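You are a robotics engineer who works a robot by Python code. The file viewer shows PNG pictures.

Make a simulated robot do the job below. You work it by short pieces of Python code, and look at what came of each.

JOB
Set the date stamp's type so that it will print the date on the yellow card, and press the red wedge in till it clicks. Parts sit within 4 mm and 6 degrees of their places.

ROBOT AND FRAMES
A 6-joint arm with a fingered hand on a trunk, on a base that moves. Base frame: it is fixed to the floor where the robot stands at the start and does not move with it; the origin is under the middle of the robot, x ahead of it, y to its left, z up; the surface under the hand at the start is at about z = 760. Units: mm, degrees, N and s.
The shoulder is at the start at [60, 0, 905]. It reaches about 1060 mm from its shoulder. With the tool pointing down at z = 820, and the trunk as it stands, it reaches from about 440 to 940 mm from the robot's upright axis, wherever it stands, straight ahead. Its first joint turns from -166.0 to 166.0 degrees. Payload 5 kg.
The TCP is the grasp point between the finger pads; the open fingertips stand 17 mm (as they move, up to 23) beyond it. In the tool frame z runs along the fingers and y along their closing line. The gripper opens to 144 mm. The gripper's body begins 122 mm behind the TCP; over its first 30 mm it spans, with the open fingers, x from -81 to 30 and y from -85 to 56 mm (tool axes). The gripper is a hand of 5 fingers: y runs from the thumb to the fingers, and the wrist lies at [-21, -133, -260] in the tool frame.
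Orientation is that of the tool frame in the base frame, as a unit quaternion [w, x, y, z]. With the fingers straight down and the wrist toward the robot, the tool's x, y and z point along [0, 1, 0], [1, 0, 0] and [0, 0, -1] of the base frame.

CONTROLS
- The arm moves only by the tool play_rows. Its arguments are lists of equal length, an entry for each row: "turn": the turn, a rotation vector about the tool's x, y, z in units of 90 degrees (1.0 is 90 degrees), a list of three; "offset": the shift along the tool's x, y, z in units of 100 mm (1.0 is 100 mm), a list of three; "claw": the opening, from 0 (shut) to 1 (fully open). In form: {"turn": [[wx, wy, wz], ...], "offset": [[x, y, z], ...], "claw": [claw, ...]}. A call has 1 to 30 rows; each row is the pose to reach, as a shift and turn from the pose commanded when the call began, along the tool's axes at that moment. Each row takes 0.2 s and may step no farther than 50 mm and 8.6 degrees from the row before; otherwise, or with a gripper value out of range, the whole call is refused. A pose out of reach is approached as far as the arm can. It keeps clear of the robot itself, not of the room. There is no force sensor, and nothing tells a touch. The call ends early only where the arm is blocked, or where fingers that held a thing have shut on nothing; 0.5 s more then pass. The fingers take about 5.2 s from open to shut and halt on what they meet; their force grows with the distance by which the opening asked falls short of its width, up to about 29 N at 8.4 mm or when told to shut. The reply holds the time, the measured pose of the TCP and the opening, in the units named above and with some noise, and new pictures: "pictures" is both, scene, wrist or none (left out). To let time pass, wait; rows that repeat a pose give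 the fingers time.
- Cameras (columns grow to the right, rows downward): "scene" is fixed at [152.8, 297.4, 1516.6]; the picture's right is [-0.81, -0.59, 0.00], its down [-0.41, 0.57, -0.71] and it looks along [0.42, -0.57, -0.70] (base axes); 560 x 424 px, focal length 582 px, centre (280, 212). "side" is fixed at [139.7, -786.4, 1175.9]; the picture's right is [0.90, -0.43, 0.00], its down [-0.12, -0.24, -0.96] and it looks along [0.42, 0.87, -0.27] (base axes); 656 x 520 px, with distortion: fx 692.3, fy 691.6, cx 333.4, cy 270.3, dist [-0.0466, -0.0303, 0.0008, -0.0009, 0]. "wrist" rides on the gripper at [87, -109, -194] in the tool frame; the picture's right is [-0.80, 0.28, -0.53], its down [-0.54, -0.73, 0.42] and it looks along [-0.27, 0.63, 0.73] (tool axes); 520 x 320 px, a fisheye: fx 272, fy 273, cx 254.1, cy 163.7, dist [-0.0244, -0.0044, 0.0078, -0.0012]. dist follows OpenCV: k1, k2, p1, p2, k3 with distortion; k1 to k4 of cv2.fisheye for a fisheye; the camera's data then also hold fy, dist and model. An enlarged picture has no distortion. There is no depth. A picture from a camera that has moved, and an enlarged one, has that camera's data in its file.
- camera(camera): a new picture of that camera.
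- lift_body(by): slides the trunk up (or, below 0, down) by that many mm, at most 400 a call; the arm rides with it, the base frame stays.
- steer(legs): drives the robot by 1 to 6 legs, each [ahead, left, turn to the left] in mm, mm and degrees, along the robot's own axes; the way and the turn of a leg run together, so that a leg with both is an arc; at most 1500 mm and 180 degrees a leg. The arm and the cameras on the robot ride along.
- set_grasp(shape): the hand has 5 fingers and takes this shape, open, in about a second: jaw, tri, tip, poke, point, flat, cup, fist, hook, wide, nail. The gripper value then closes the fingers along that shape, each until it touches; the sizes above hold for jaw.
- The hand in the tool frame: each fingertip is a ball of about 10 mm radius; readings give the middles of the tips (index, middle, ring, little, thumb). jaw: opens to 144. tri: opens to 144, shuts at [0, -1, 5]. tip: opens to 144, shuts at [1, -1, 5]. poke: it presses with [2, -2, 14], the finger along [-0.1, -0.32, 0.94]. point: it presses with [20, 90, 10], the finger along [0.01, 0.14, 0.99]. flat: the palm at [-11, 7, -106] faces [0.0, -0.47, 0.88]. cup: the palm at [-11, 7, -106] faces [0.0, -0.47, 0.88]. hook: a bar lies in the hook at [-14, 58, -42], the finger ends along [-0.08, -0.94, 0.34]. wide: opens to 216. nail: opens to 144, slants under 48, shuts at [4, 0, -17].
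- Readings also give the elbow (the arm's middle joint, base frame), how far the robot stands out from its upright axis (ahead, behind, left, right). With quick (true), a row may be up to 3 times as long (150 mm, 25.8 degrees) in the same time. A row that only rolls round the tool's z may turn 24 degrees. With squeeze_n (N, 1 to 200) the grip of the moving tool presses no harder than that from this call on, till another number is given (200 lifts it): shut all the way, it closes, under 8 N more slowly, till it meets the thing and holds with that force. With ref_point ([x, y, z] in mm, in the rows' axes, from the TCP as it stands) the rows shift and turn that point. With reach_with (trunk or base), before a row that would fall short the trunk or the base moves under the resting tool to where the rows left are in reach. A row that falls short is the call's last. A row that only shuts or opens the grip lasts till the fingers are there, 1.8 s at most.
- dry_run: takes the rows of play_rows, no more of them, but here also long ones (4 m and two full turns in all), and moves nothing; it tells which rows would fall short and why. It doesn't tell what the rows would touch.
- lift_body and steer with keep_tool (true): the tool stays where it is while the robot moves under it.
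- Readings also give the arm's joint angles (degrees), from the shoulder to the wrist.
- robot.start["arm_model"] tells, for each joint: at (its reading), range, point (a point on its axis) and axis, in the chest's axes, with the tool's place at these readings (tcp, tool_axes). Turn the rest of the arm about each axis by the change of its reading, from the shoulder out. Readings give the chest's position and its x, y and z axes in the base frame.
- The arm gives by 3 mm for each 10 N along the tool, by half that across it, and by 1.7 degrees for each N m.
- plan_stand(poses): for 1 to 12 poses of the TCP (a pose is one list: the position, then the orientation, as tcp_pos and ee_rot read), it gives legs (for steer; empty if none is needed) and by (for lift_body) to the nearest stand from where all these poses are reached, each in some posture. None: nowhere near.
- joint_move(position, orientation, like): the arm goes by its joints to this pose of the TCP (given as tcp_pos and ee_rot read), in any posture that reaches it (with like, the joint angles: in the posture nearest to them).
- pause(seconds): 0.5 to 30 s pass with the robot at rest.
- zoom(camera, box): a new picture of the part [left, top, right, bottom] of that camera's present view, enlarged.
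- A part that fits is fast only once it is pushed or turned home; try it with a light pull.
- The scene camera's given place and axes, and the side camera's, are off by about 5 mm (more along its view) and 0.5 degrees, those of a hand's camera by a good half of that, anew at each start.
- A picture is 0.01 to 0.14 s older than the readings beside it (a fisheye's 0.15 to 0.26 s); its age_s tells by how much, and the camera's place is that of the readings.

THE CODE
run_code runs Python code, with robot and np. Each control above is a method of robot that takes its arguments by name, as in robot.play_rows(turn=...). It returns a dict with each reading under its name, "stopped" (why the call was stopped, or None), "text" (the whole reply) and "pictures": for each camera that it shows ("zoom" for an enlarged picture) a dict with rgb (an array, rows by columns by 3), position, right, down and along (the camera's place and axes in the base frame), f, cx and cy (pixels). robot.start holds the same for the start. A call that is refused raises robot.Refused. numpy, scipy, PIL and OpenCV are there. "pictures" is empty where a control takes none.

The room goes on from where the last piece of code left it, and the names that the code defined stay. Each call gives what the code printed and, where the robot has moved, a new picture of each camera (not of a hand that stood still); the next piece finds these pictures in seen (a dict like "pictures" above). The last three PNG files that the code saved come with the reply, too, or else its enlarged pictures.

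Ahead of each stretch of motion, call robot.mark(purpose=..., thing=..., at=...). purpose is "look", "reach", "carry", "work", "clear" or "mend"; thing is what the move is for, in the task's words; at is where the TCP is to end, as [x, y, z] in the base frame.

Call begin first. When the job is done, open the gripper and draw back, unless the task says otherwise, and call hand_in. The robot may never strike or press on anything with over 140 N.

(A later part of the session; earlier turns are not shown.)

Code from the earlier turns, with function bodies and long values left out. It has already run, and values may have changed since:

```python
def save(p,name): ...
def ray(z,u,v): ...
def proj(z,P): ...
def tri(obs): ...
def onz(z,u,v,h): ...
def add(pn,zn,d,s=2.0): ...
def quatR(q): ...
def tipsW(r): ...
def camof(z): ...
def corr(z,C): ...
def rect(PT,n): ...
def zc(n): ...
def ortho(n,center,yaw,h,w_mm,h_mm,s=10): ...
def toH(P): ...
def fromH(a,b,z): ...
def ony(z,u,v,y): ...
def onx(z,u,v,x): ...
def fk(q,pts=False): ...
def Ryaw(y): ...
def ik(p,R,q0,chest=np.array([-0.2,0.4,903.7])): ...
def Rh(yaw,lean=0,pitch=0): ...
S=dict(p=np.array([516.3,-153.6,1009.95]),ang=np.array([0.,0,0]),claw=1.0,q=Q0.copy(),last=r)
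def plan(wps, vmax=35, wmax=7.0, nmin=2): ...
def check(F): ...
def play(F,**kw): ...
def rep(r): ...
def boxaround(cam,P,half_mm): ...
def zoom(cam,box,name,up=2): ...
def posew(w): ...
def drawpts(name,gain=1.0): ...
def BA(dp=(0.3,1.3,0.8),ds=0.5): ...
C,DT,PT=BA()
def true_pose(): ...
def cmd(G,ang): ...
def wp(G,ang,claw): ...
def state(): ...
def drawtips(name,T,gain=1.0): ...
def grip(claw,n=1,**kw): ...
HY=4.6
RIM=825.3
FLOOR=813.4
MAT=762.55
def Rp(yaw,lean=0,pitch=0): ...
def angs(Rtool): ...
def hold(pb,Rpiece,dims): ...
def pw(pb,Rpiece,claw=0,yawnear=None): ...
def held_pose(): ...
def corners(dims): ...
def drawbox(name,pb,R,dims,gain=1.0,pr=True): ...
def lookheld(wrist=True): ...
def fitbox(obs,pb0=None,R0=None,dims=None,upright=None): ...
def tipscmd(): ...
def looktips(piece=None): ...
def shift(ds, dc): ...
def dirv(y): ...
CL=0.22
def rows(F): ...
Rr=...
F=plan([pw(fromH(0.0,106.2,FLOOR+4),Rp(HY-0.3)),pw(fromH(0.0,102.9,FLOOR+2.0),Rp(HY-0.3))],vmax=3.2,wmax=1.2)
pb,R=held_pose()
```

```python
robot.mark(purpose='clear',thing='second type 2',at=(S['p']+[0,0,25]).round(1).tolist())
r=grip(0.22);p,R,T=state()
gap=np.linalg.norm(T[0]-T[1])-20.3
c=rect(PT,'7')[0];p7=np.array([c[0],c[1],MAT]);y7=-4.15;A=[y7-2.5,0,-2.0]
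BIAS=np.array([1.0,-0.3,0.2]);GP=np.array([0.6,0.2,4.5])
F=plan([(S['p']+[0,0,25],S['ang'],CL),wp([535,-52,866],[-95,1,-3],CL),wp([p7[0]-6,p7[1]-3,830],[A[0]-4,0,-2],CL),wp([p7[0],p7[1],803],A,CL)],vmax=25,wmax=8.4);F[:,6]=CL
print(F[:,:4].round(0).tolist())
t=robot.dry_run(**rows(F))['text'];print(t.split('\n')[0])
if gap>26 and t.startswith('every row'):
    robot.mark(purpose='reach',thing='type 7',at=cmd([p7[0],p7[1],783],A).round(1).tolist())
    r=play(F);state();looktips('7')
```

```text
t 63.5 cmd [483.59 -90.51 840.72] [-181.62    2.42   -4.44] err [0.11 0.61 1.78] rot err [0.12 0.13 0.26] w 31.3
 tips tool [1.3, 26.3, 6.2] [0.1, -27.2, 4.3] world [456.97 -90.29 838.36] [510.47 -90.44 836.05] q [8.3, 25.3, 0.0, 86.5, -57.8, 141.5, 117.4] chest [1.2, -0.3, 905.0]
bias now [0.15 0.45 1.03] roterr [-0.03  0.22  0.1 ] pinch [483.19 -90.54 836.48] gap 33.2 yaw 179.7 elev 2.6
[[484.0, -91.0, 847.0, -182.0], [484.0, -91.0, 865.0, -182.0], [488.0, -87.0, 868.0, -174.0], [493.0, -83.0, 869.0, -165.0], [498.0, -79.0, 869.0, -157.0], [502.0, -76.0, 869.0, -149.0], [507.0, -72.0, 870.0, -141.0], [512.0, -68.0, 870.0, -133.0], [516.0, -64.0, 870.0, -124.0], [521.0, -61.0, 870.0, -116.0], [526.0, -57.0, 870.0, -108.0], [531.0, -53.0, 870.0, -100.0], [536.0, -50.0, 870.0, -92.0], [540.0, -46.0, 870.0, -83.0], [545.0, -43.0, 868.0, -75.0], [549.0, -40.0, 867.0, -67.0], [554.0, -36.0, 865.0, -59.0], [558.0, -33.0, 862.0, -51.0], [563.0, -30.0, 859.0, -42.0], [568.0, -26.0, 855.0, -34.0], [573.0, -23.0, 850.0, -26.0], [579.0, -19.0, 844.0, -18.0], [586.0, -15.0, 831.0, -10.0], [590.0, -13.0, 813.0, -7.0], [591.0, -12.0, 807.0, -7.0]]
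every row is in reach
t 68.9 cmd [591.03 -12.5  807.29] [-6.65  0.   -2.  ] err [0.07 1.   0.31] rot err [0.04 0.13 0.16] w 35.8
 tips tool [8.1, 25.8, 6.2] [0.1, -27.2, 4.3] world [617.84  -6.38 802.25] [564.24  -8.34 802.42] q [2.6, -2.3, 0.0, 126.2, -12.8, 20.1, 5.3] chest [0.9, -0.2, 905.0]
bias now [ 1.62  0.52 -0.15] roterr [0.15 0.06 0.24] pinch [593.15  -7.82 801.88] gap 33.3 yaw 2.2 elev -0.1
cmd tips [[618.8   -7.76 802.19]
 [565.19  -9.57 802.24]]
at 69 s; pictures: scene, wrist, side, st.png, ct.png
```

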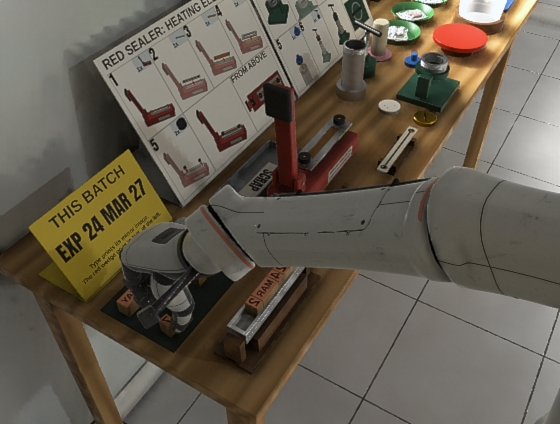

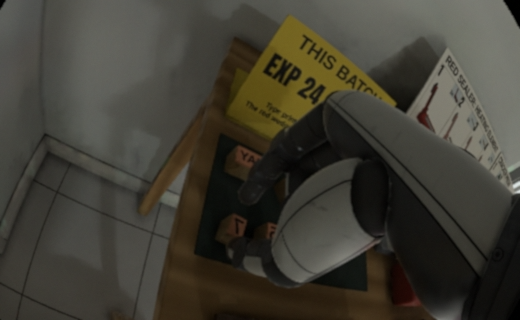

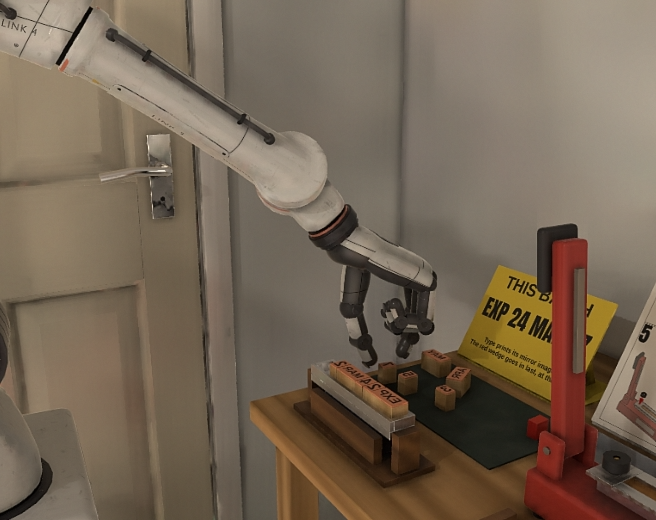

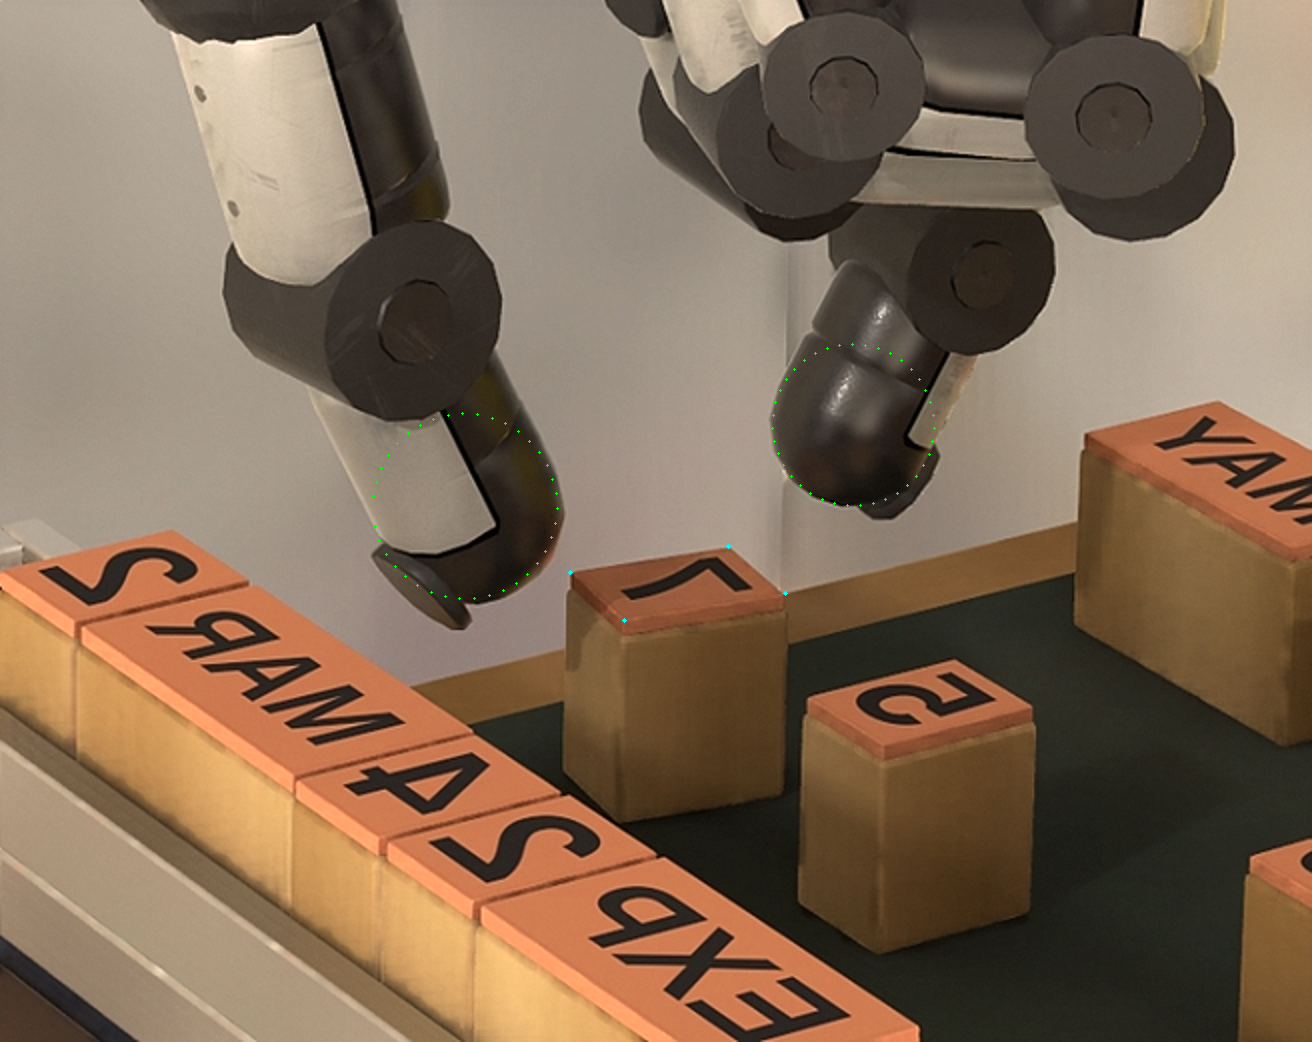

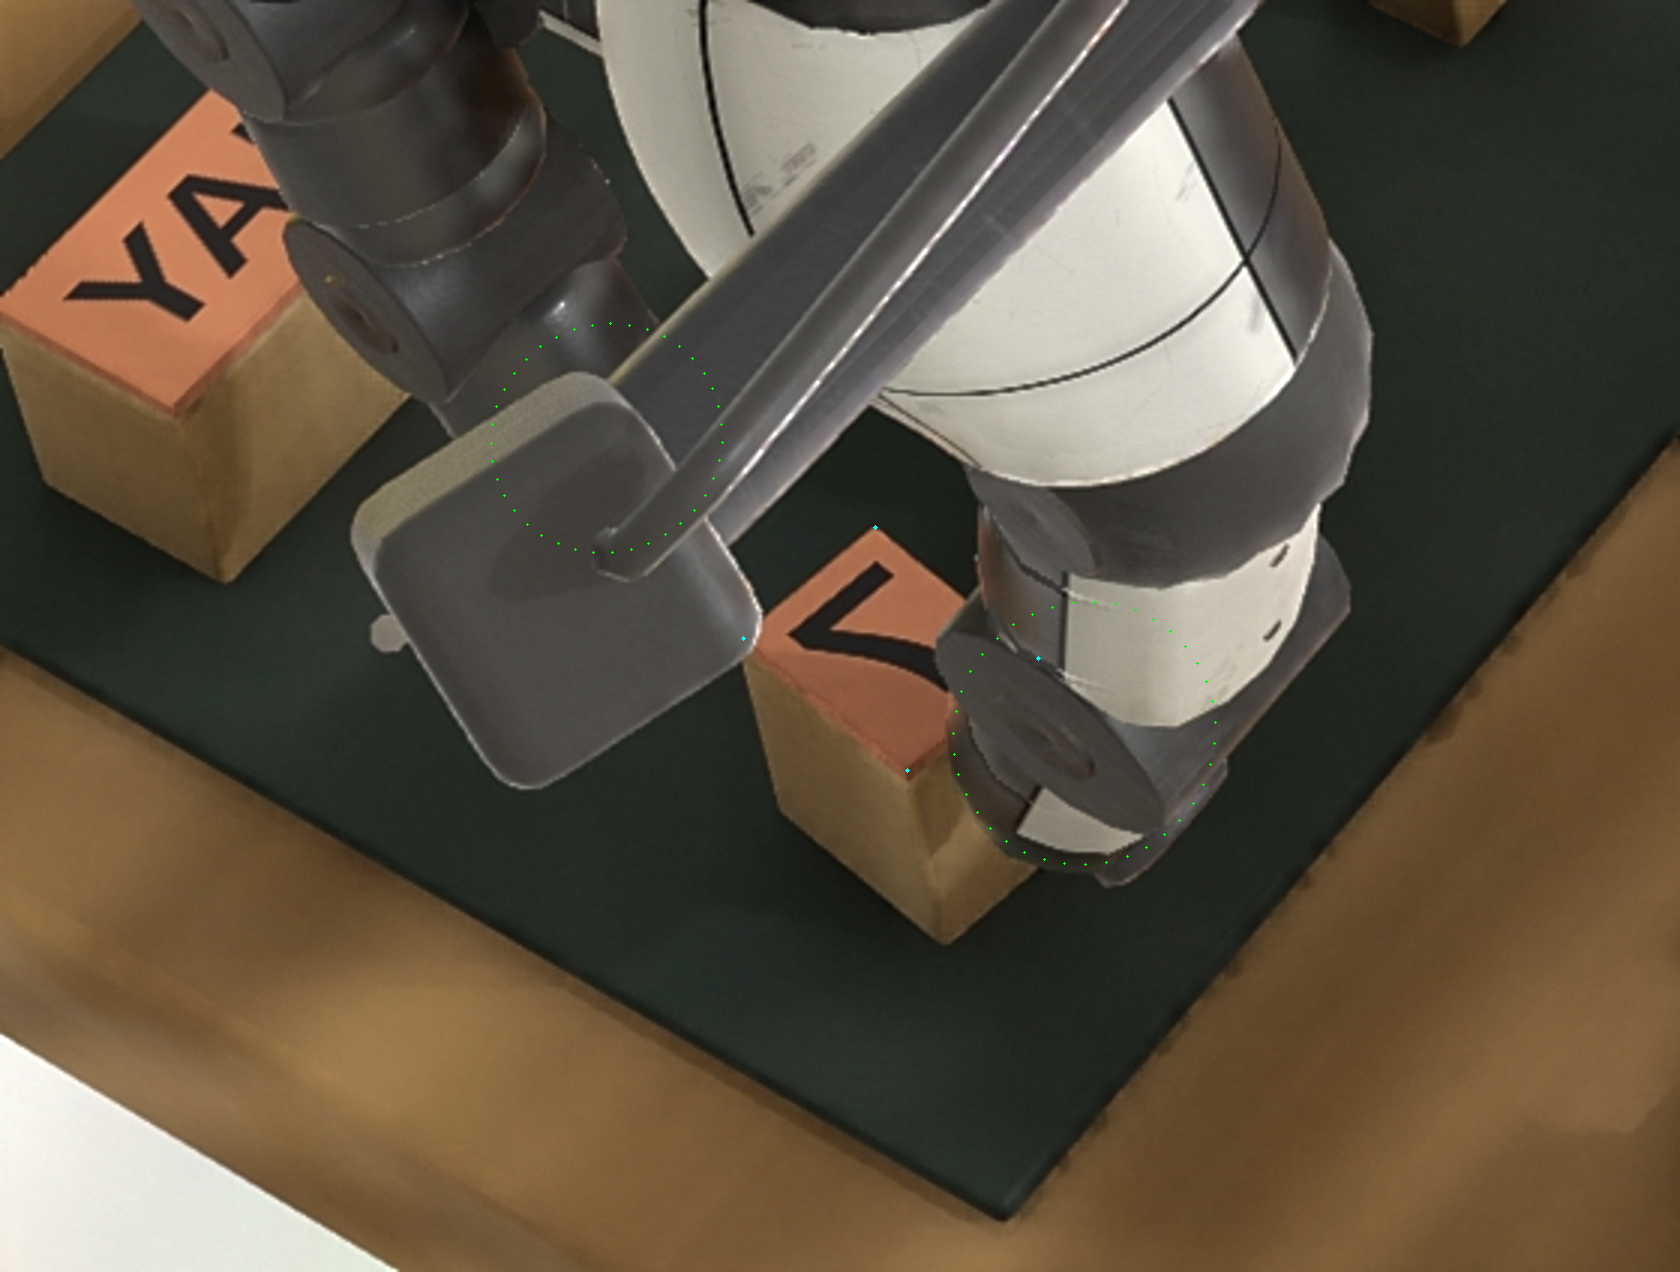

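```python
F=plan([(S['p']+[-0.5,-2.0,-18.8],S['ang']+[-2.2,0,0],CL)],vmax=8);F[:,6]=CL
r=play(F);T=tipscmd();lat=(T-p7)@dirv(y7+90);print('lateral',lat,'along',(T-p7)@dirv(y7))
if np.abs(lat).max()<5:
    r=grip(0,squeeze_n=9);state()
hold(p7,Rp(y7),(22,16,26));lookheld()
```

```text
t 70.4 cmd [590.53 -14.5  788.49] [-8.85  0.   -2.  ] err [-0.03  1.1   1.41] rot err [-0.09 -0.02  0.09] w 35.9
 tips tool [8.1, 25.8, 6.2] [0.1, -27.2, 4.3] world [617.43  -9.36 784.61] [563.8   -9.19 784.64] q [1.9, -0.9, 0.0, 127.7, -21.5, 17.4, 17.5] chest [0.8, -0.2, 905.1]
lateral [ 3.33 -0.3 ] along [ 25.84 -27.67]
t 72.3 cmd [590.53 -14.5  788.49] [-8.85  0.   -2.  ] err [-0.03  1.1   1.41] rot err [-0.08  0.14  0.  ] w 25.1
 tips tool [3.1, 26.1, 4.8] [0.1, -13.0, 3.5] world [616.91 -14.38 785.95] [577.79 -11.33 785.98] q [1.9, -0.9, 0.0, 127.7, -21.4, 17.4, 17.5] chest [0.8, -0.2, 905.0]
bias now [-0.46 -0.53 -0.32] roterr [-0.08  0.06 -0.11] pinch [597.47 -14.54 784.24] gap 18.9 yaw -4.6 elev 0.0
sh: FL 717 357; bFL 714 553; FR 773 404; bFR 771 605; NR 612 430; bNR 607 633; NL 559 382; bNL 551 581; 
ch: FL 672 532; bFL 710 706; FR 803 422; bFR 844 592; NR 968 552; bNR 1011 725; NL 837 664; bNL 877 842; 
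wh: FL 591 251; bFL 435 346; FR 739 328; bFR 581 419; NR 690 558; bNR 525 643; NL 532 481; bNL 370 570;
at 72 s; pictures: scene, wrist, side, sh.png, ch.png, wh.png
```

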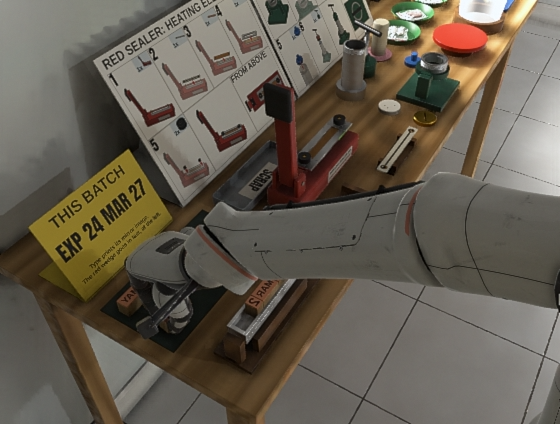

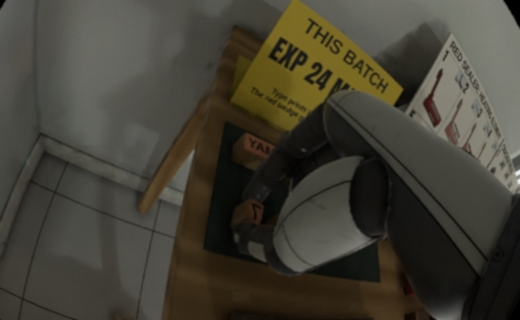

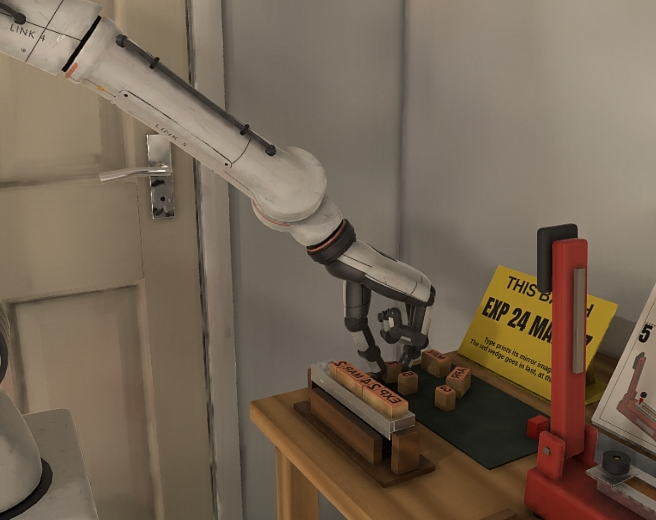

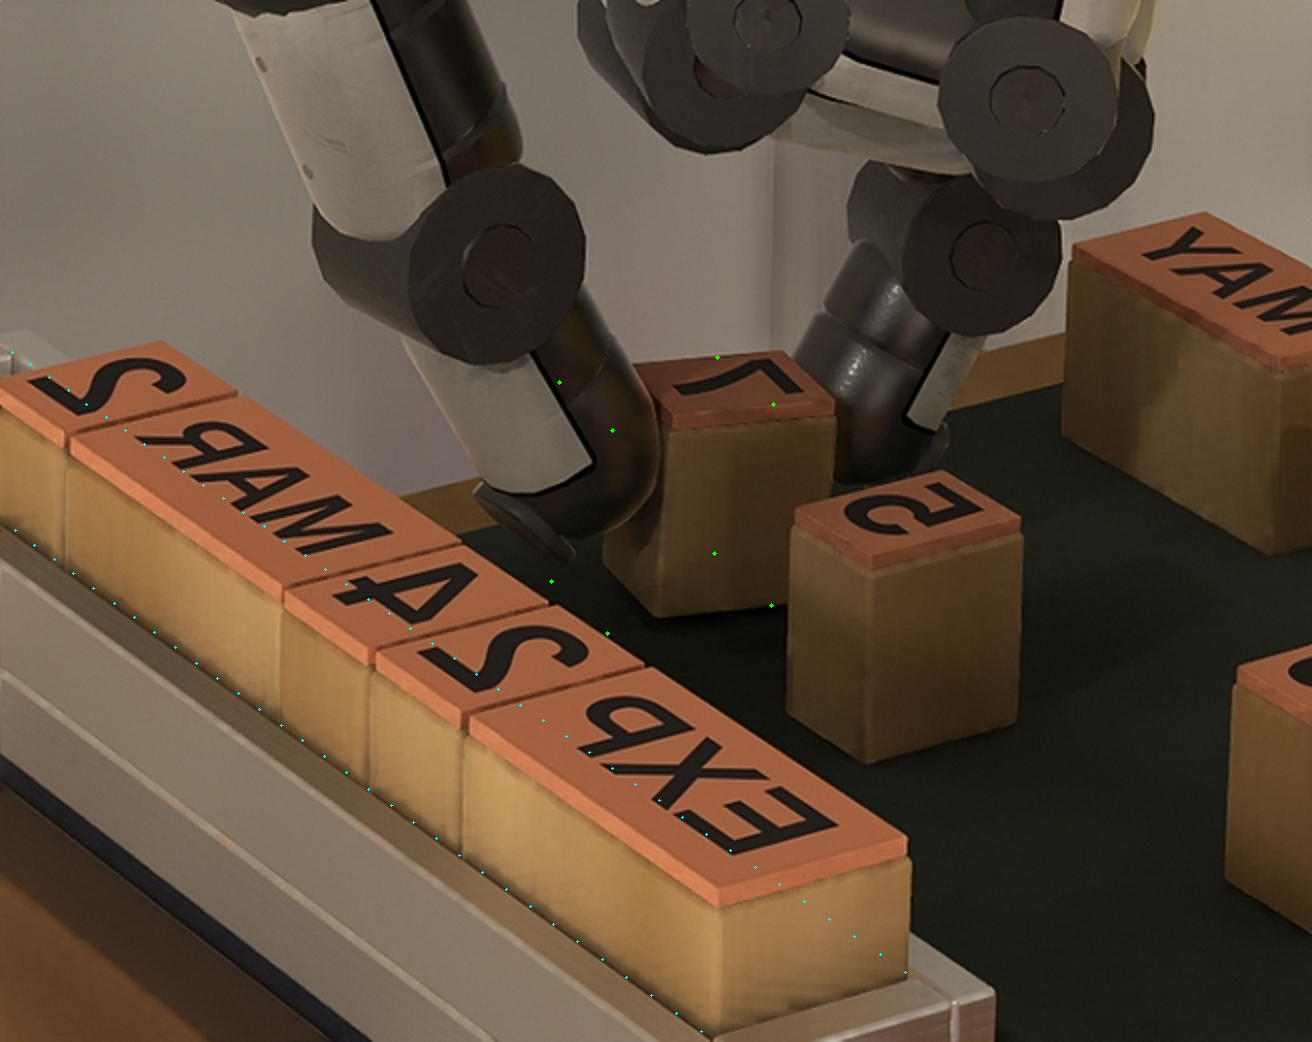

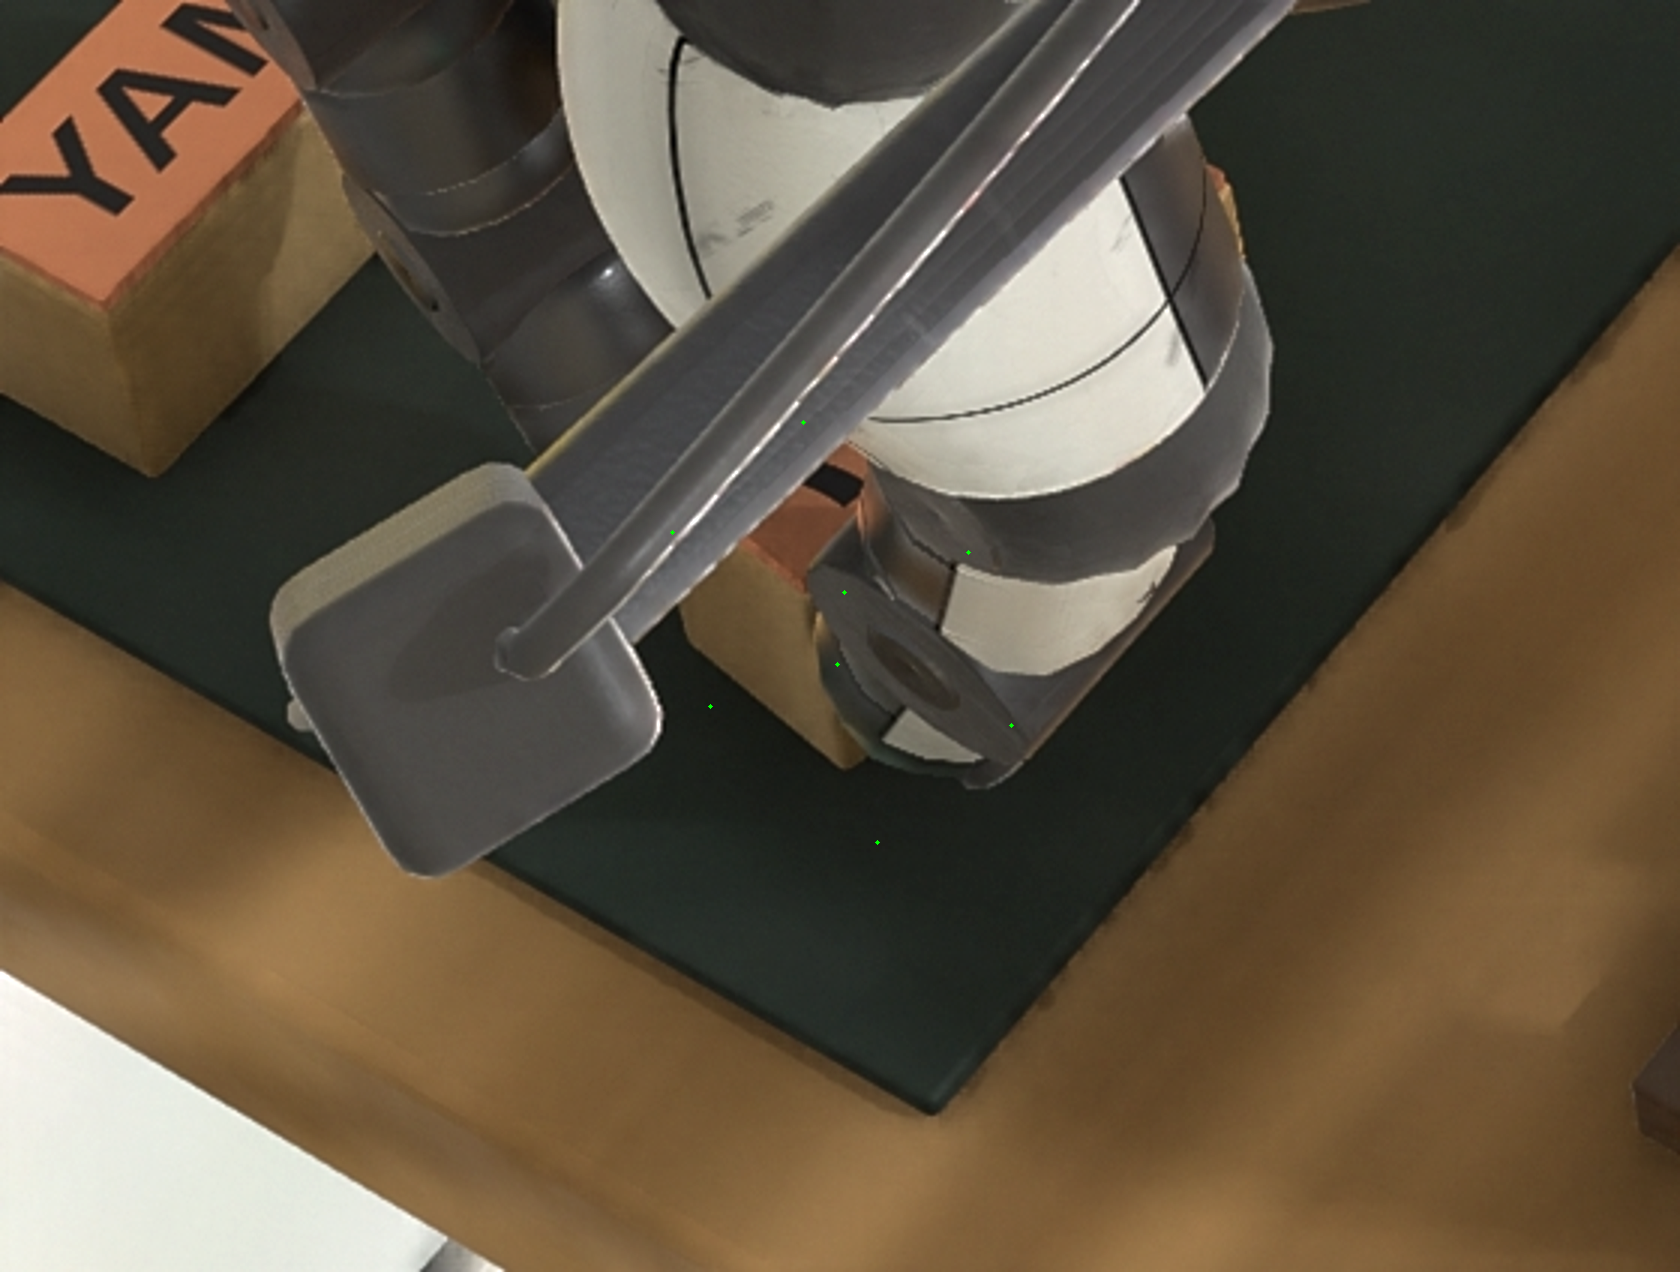

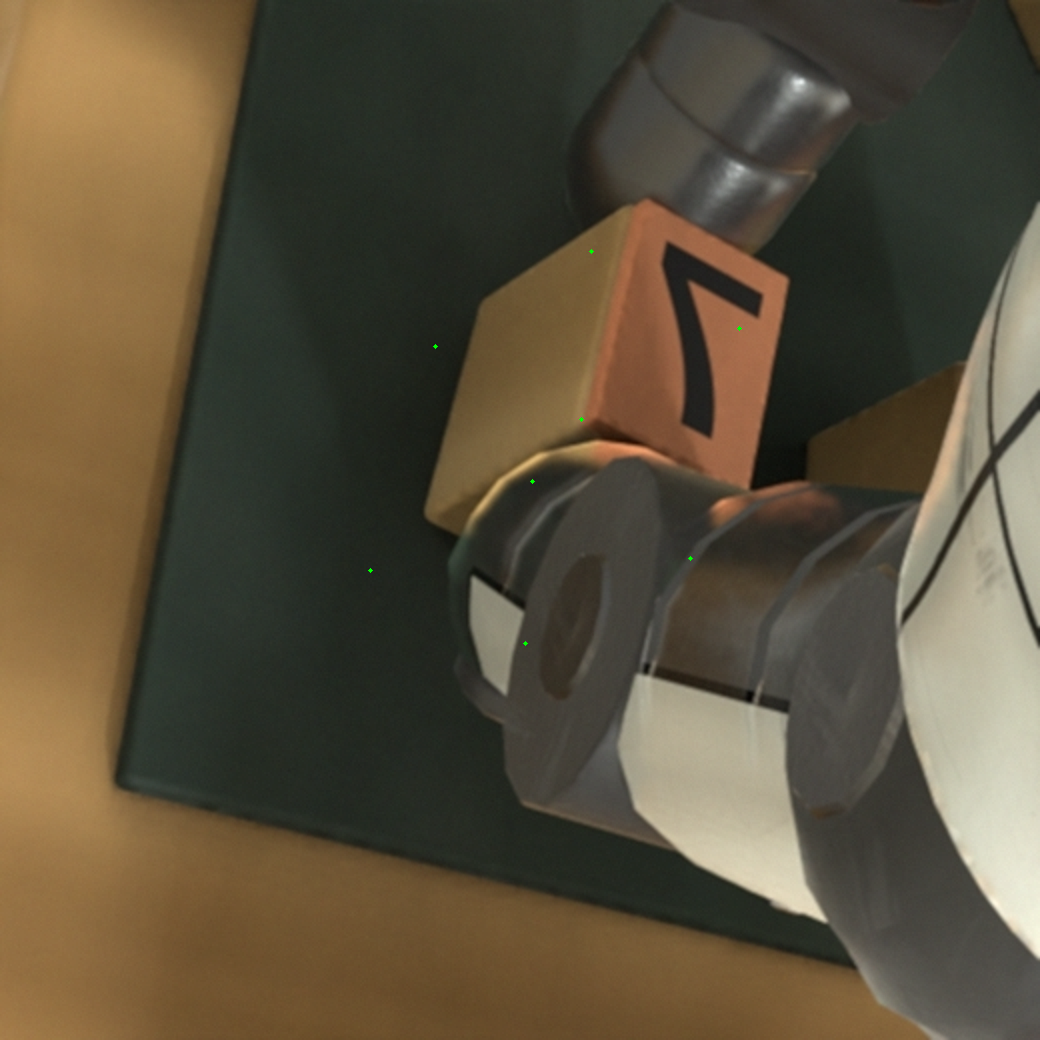

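```python
pb,Rr=fitbox(dict(sh=dict(FL=(783,351),FR=(834,400),NR=(671,416),bNL=(603,562),bNR=(659,618)),ch=dict(bFL=(688,641),bNL=(845,770)),wh=dict(FL=(648,198),FR=(789,279),NL=(592,418),bFL=(481,300),bNL=(424,516))))
hold(pb,Rr,(22,16,26))
tgt=fromH(-0.1,119+6,RIM+3.5)
robot.mark(purpose='carry',thing='type 7',at=pw(fromH(0,119,FLOOR+1),Rp(HY))[0].round(1).tolist())
F=plan([pw(pb+[-1,0,34],Rr),pw([545,-38,RIM+20],Rp(0)),pw(tgt+[8,2,17],Rp(HY)),pw(tgt,Rp(HY))],vmax=25)
print(F[-1])
r=play(F);state();lookheld()
```

```text
rms 0.77 max 1.8 pb [597.87 -15.09 764.27] slot [119.74 165.26 764.27] rot about a,b,z [  1.53   2.12 -10.24] wrist off [-0.5   0.24 -0.14]
 bottom corners [array([132. , 171.2, 764. ]), array([129.1, 155.4, 763.7]), array([107.5, 159.3, 764.5]), array([110.4, 175.1, 764.9])]
[473.33 -65.07 852.71   1.46   1.2   -4.31   0.  ]
t 75.4 cmd [473.33 -65.07 852.71] [ 1.46  1.2  -4.31] err [ 0.17 -0.13  1.89] rot err [-0.38  0.02 -0.21] w 22.2
 tips tool [1.5, 24.9, 4.6] [-4.1, -13.5, 3.5] world [498.64 -63.27 851.83] [460.39 -69.69 850.22] q [17.7, -25.2, 0.0, 140.2, 17.2, 31.6, -46.0] chest [1.3, 0.7, 905.2]
bias now [ 1.63 -0.1   1.94] roterr [-0.27 -0.06 -0.19] pinch [481.52 -66.35 851.1 ] gap 18.5 yaw 9.5 elev 2.5
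sh: FL 708 335; bFL 709 558; FR 780 381; bFR 783 610; NR 606 419; bNR 605 652; NL 536 372; bNL 533 599; 
ch: FL 685 525; bFL 697 719; FR 791 396; bFR 805 585; NR 1009 506; bNR 1025 698; NL 905 638; bNL 919 834; 
wh: FL 635 224; bFL 469 326; FR 775 306; bFR 609 404; NR 730 524; bNR 556 619; NL 580 442; bNL 407 541;
at 75 s; pictures: scene, wrist, side, sh.png, ch.png, wh.png
```

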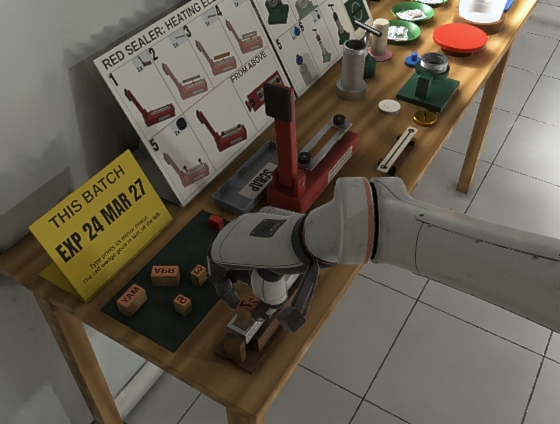

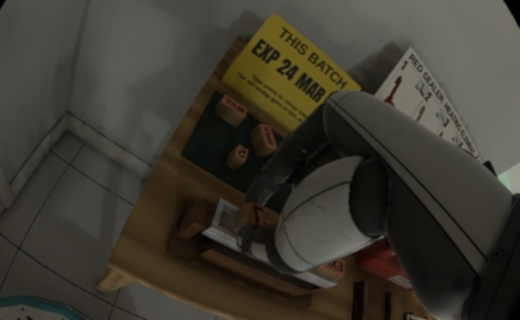

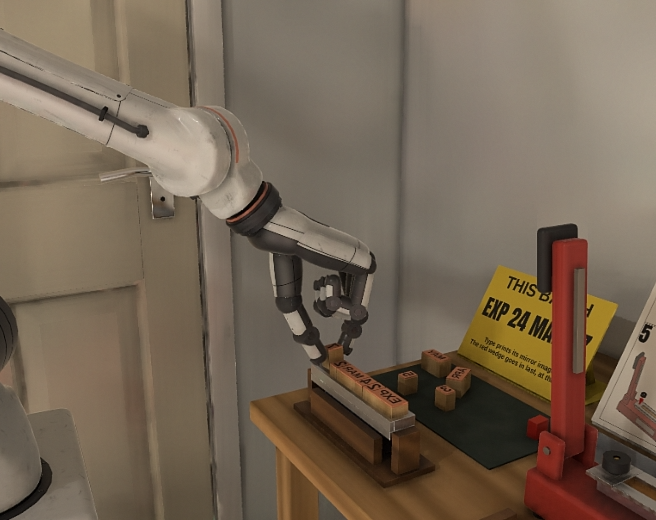

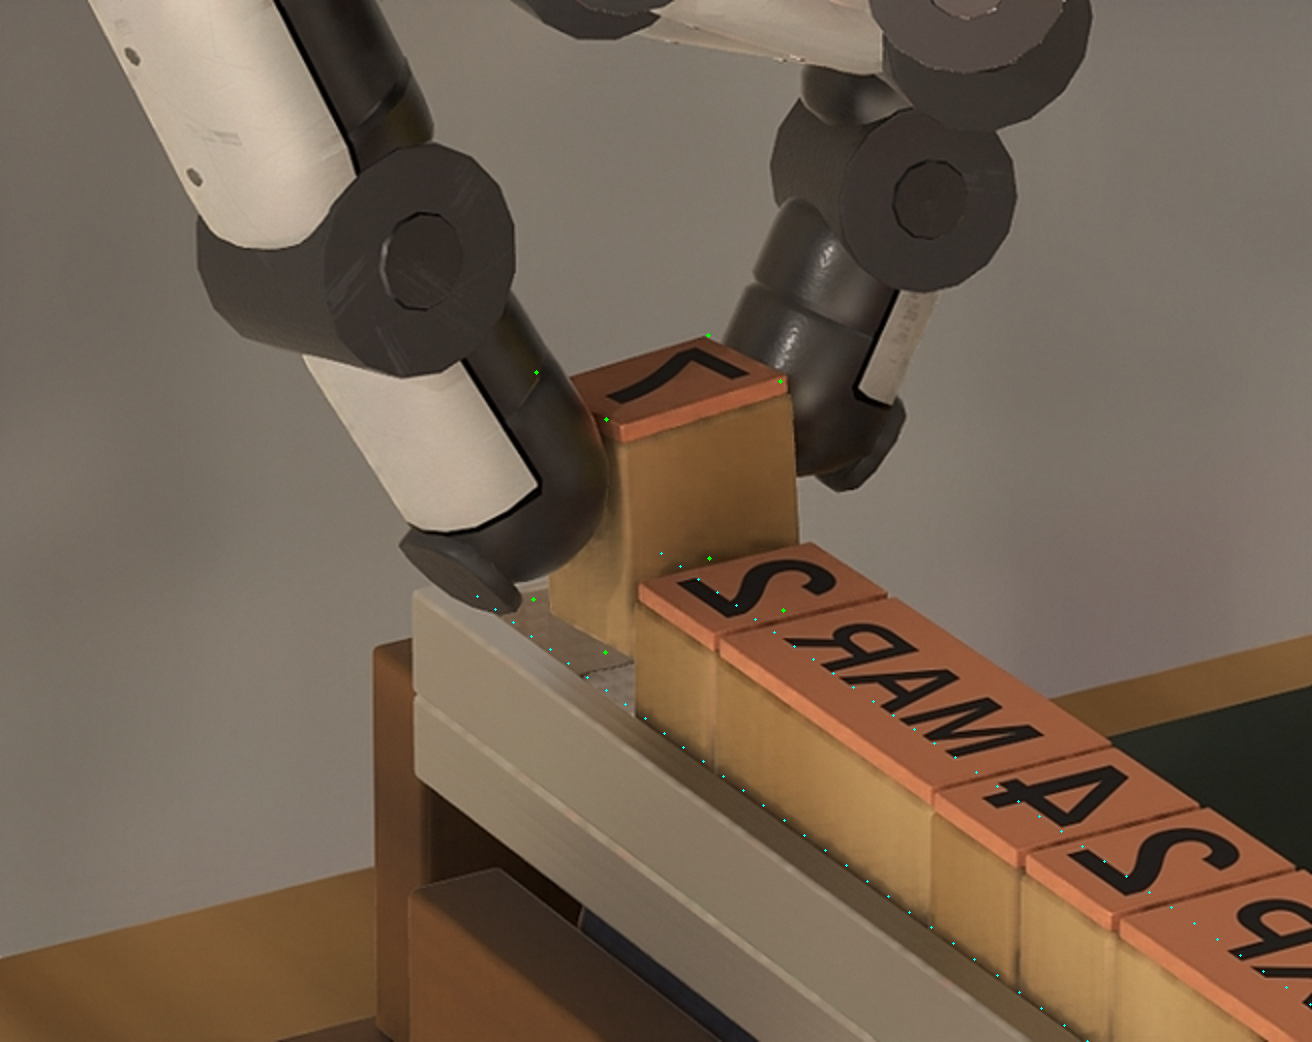

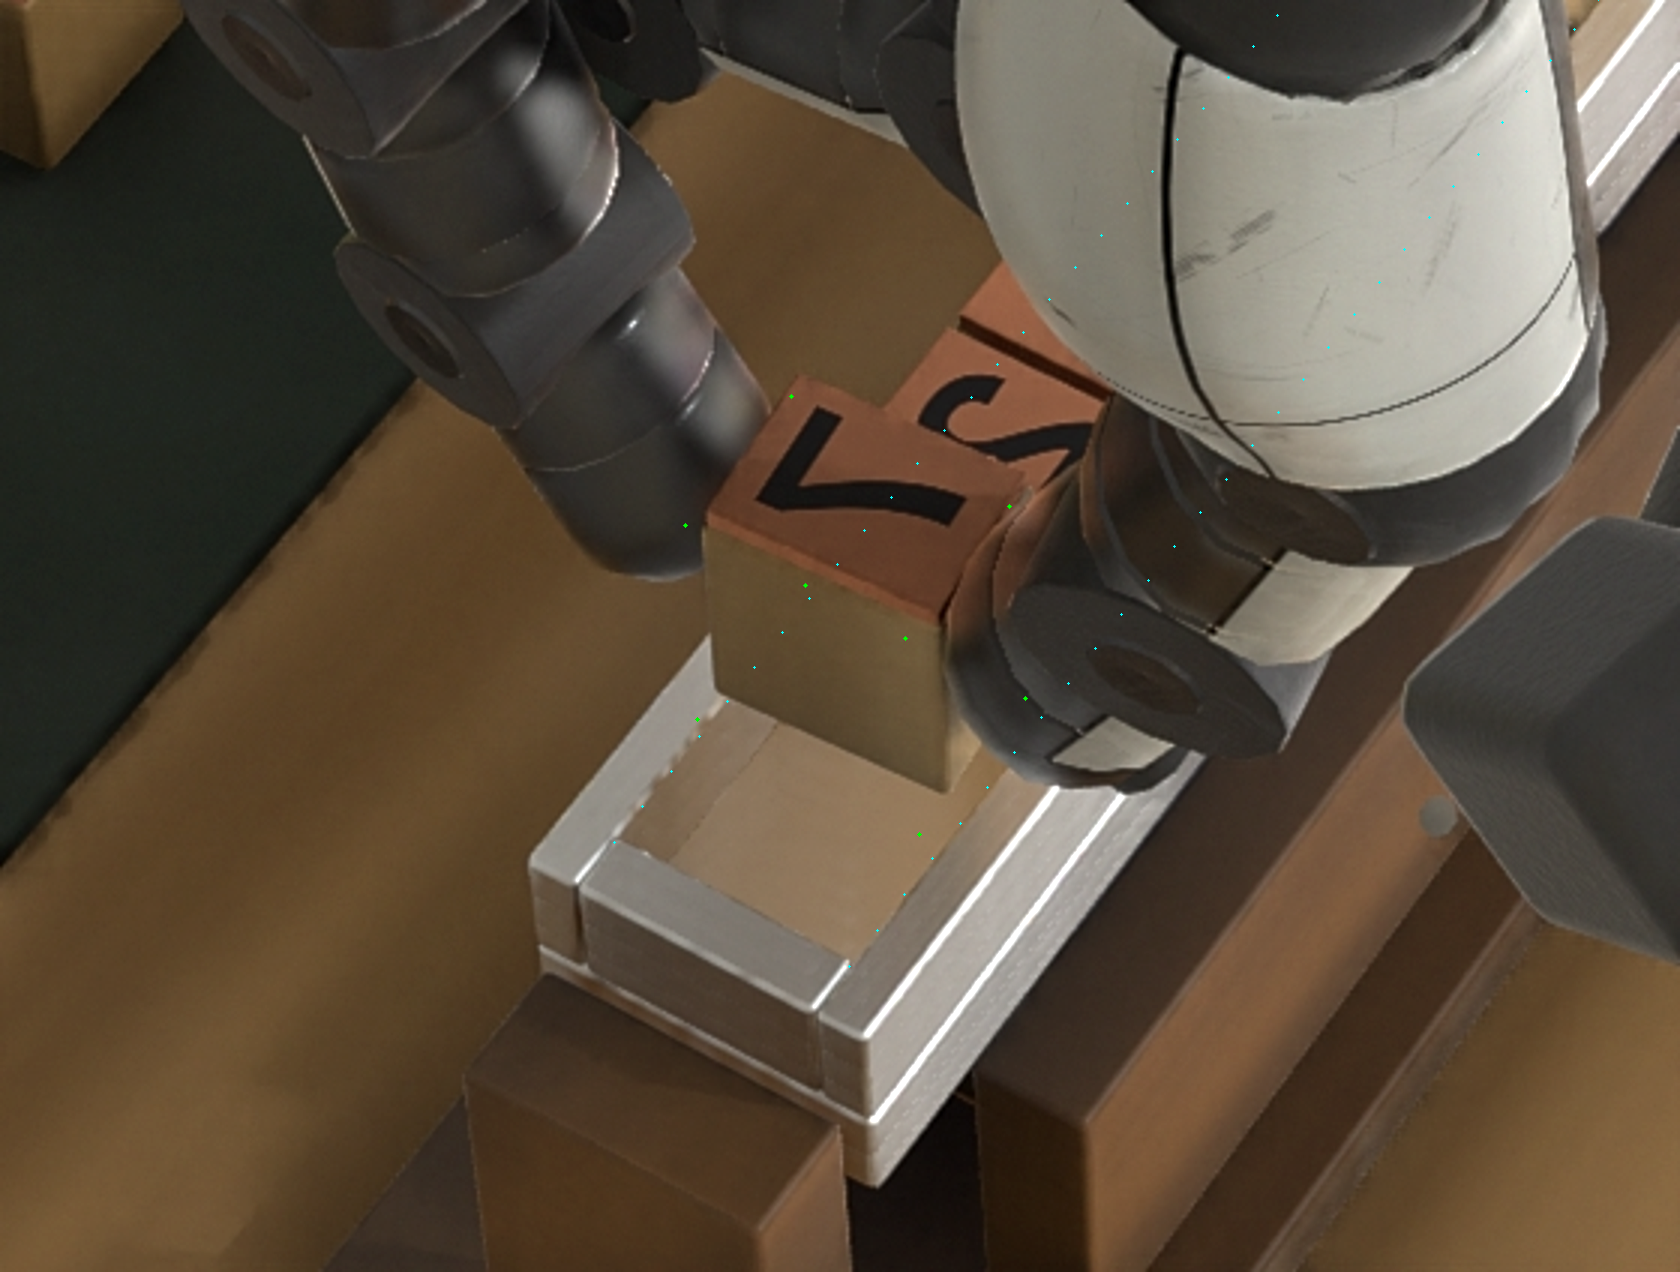

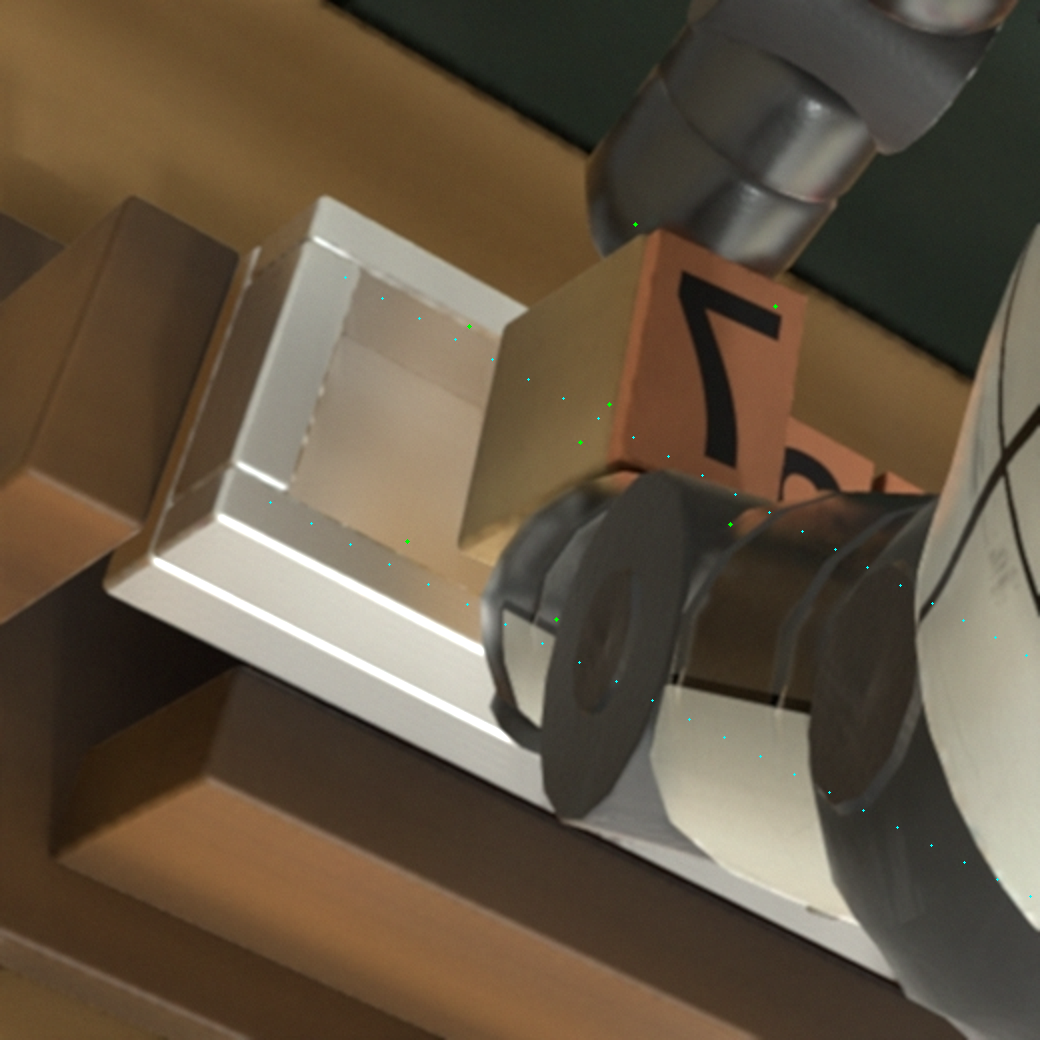

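```python
pb,Rr=fitbox(dict(sh=dict(FL=(703,336),FR=(787,380),NR=(622,429),bNL=(551,610)),ch=dict(FL=(707,511),FR=(801,376),NL=(938,612),bFL=(717,691),bNL=(945,794)),wh=dict(FL=(662,229),FR=(808,297),NL=(622,459),bFL=(506,324),bNL=(459,548))))
hold(pb,Rr,(22,16,26))
F=plan([pw(fromH(-0.05,123,RIM+2.5),Rp(HY-0.4)),pw(fromH(-0.05,123,RIM-0.8),Rp(HY-0.4))],vmax=2.2,wmax=2.5)
print(F[-1])
```

```text
rms 0.9 max 2.5 pb [482.43 -67.95 829.45] slot [  0.44 121.82 829.45] rot about a,b,z [-1.79 -2.27  4.49] wrist off [ 1.58 -0.43  0.17]
 bottom corners [array([ 10.8, 130.7, 829.6]), array([ 12. , 114.7, 830.1]), array([ -9.9, 113. , 829.3]), array([-11.1, 128.9, 828.8])]
[473.99 -63.87 848.2   -3.52  -0.37  -1.88   0.  ]
at 75 s; pictures: none, as the robot has not moved
```

```python
r=play(F);state();lookheld()
```

```text
t 76.9 cmd [473.99 -63.87 848.2 ] [-3.52 -0.37 -1.88] err [-0.69  0.17  1.5 ] rot err [-0.07 -0.13  0.27] w 22.1
 tips tool [1.5, 24.9, 4.6] [-4.1, -13.5, 3.5] world [498.39 -63.6  845.99] [459.72 -67.02 845.71] q [16.0, -23.7, 0.0, 139.0, 9.6, 31.9, -33.8] chest [1.3, 0.7, 905.3]
bias now [1.55 0.1  0.74] roterr [-0.11 -0.02  0.14] pinch [481.83 -65.35 845.08] gap 18.5 yaw 4.9 elev 0.3
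sh: FL 706 343; bFL 707 567; FR 777 390; bFR 781 619; NR 603 429; bNR 602 661; NL 534 381; bNL 530 607; 
ch: FL 684 539; bFL 696 731; FR 790 411; bFR 804 598; NR 1006 522; bNR 1022 712; NL 902 652; bNL 915 848; 
wh: FL 665 238; bFL 507 333; FR 811 307; bFR 652 398; NR 777 536; bNR 610 623; NL 622 469; bNL 457 559;
at 77 s; pictures: scene, wrist, side, sh.png, ch.png, wh.png
```

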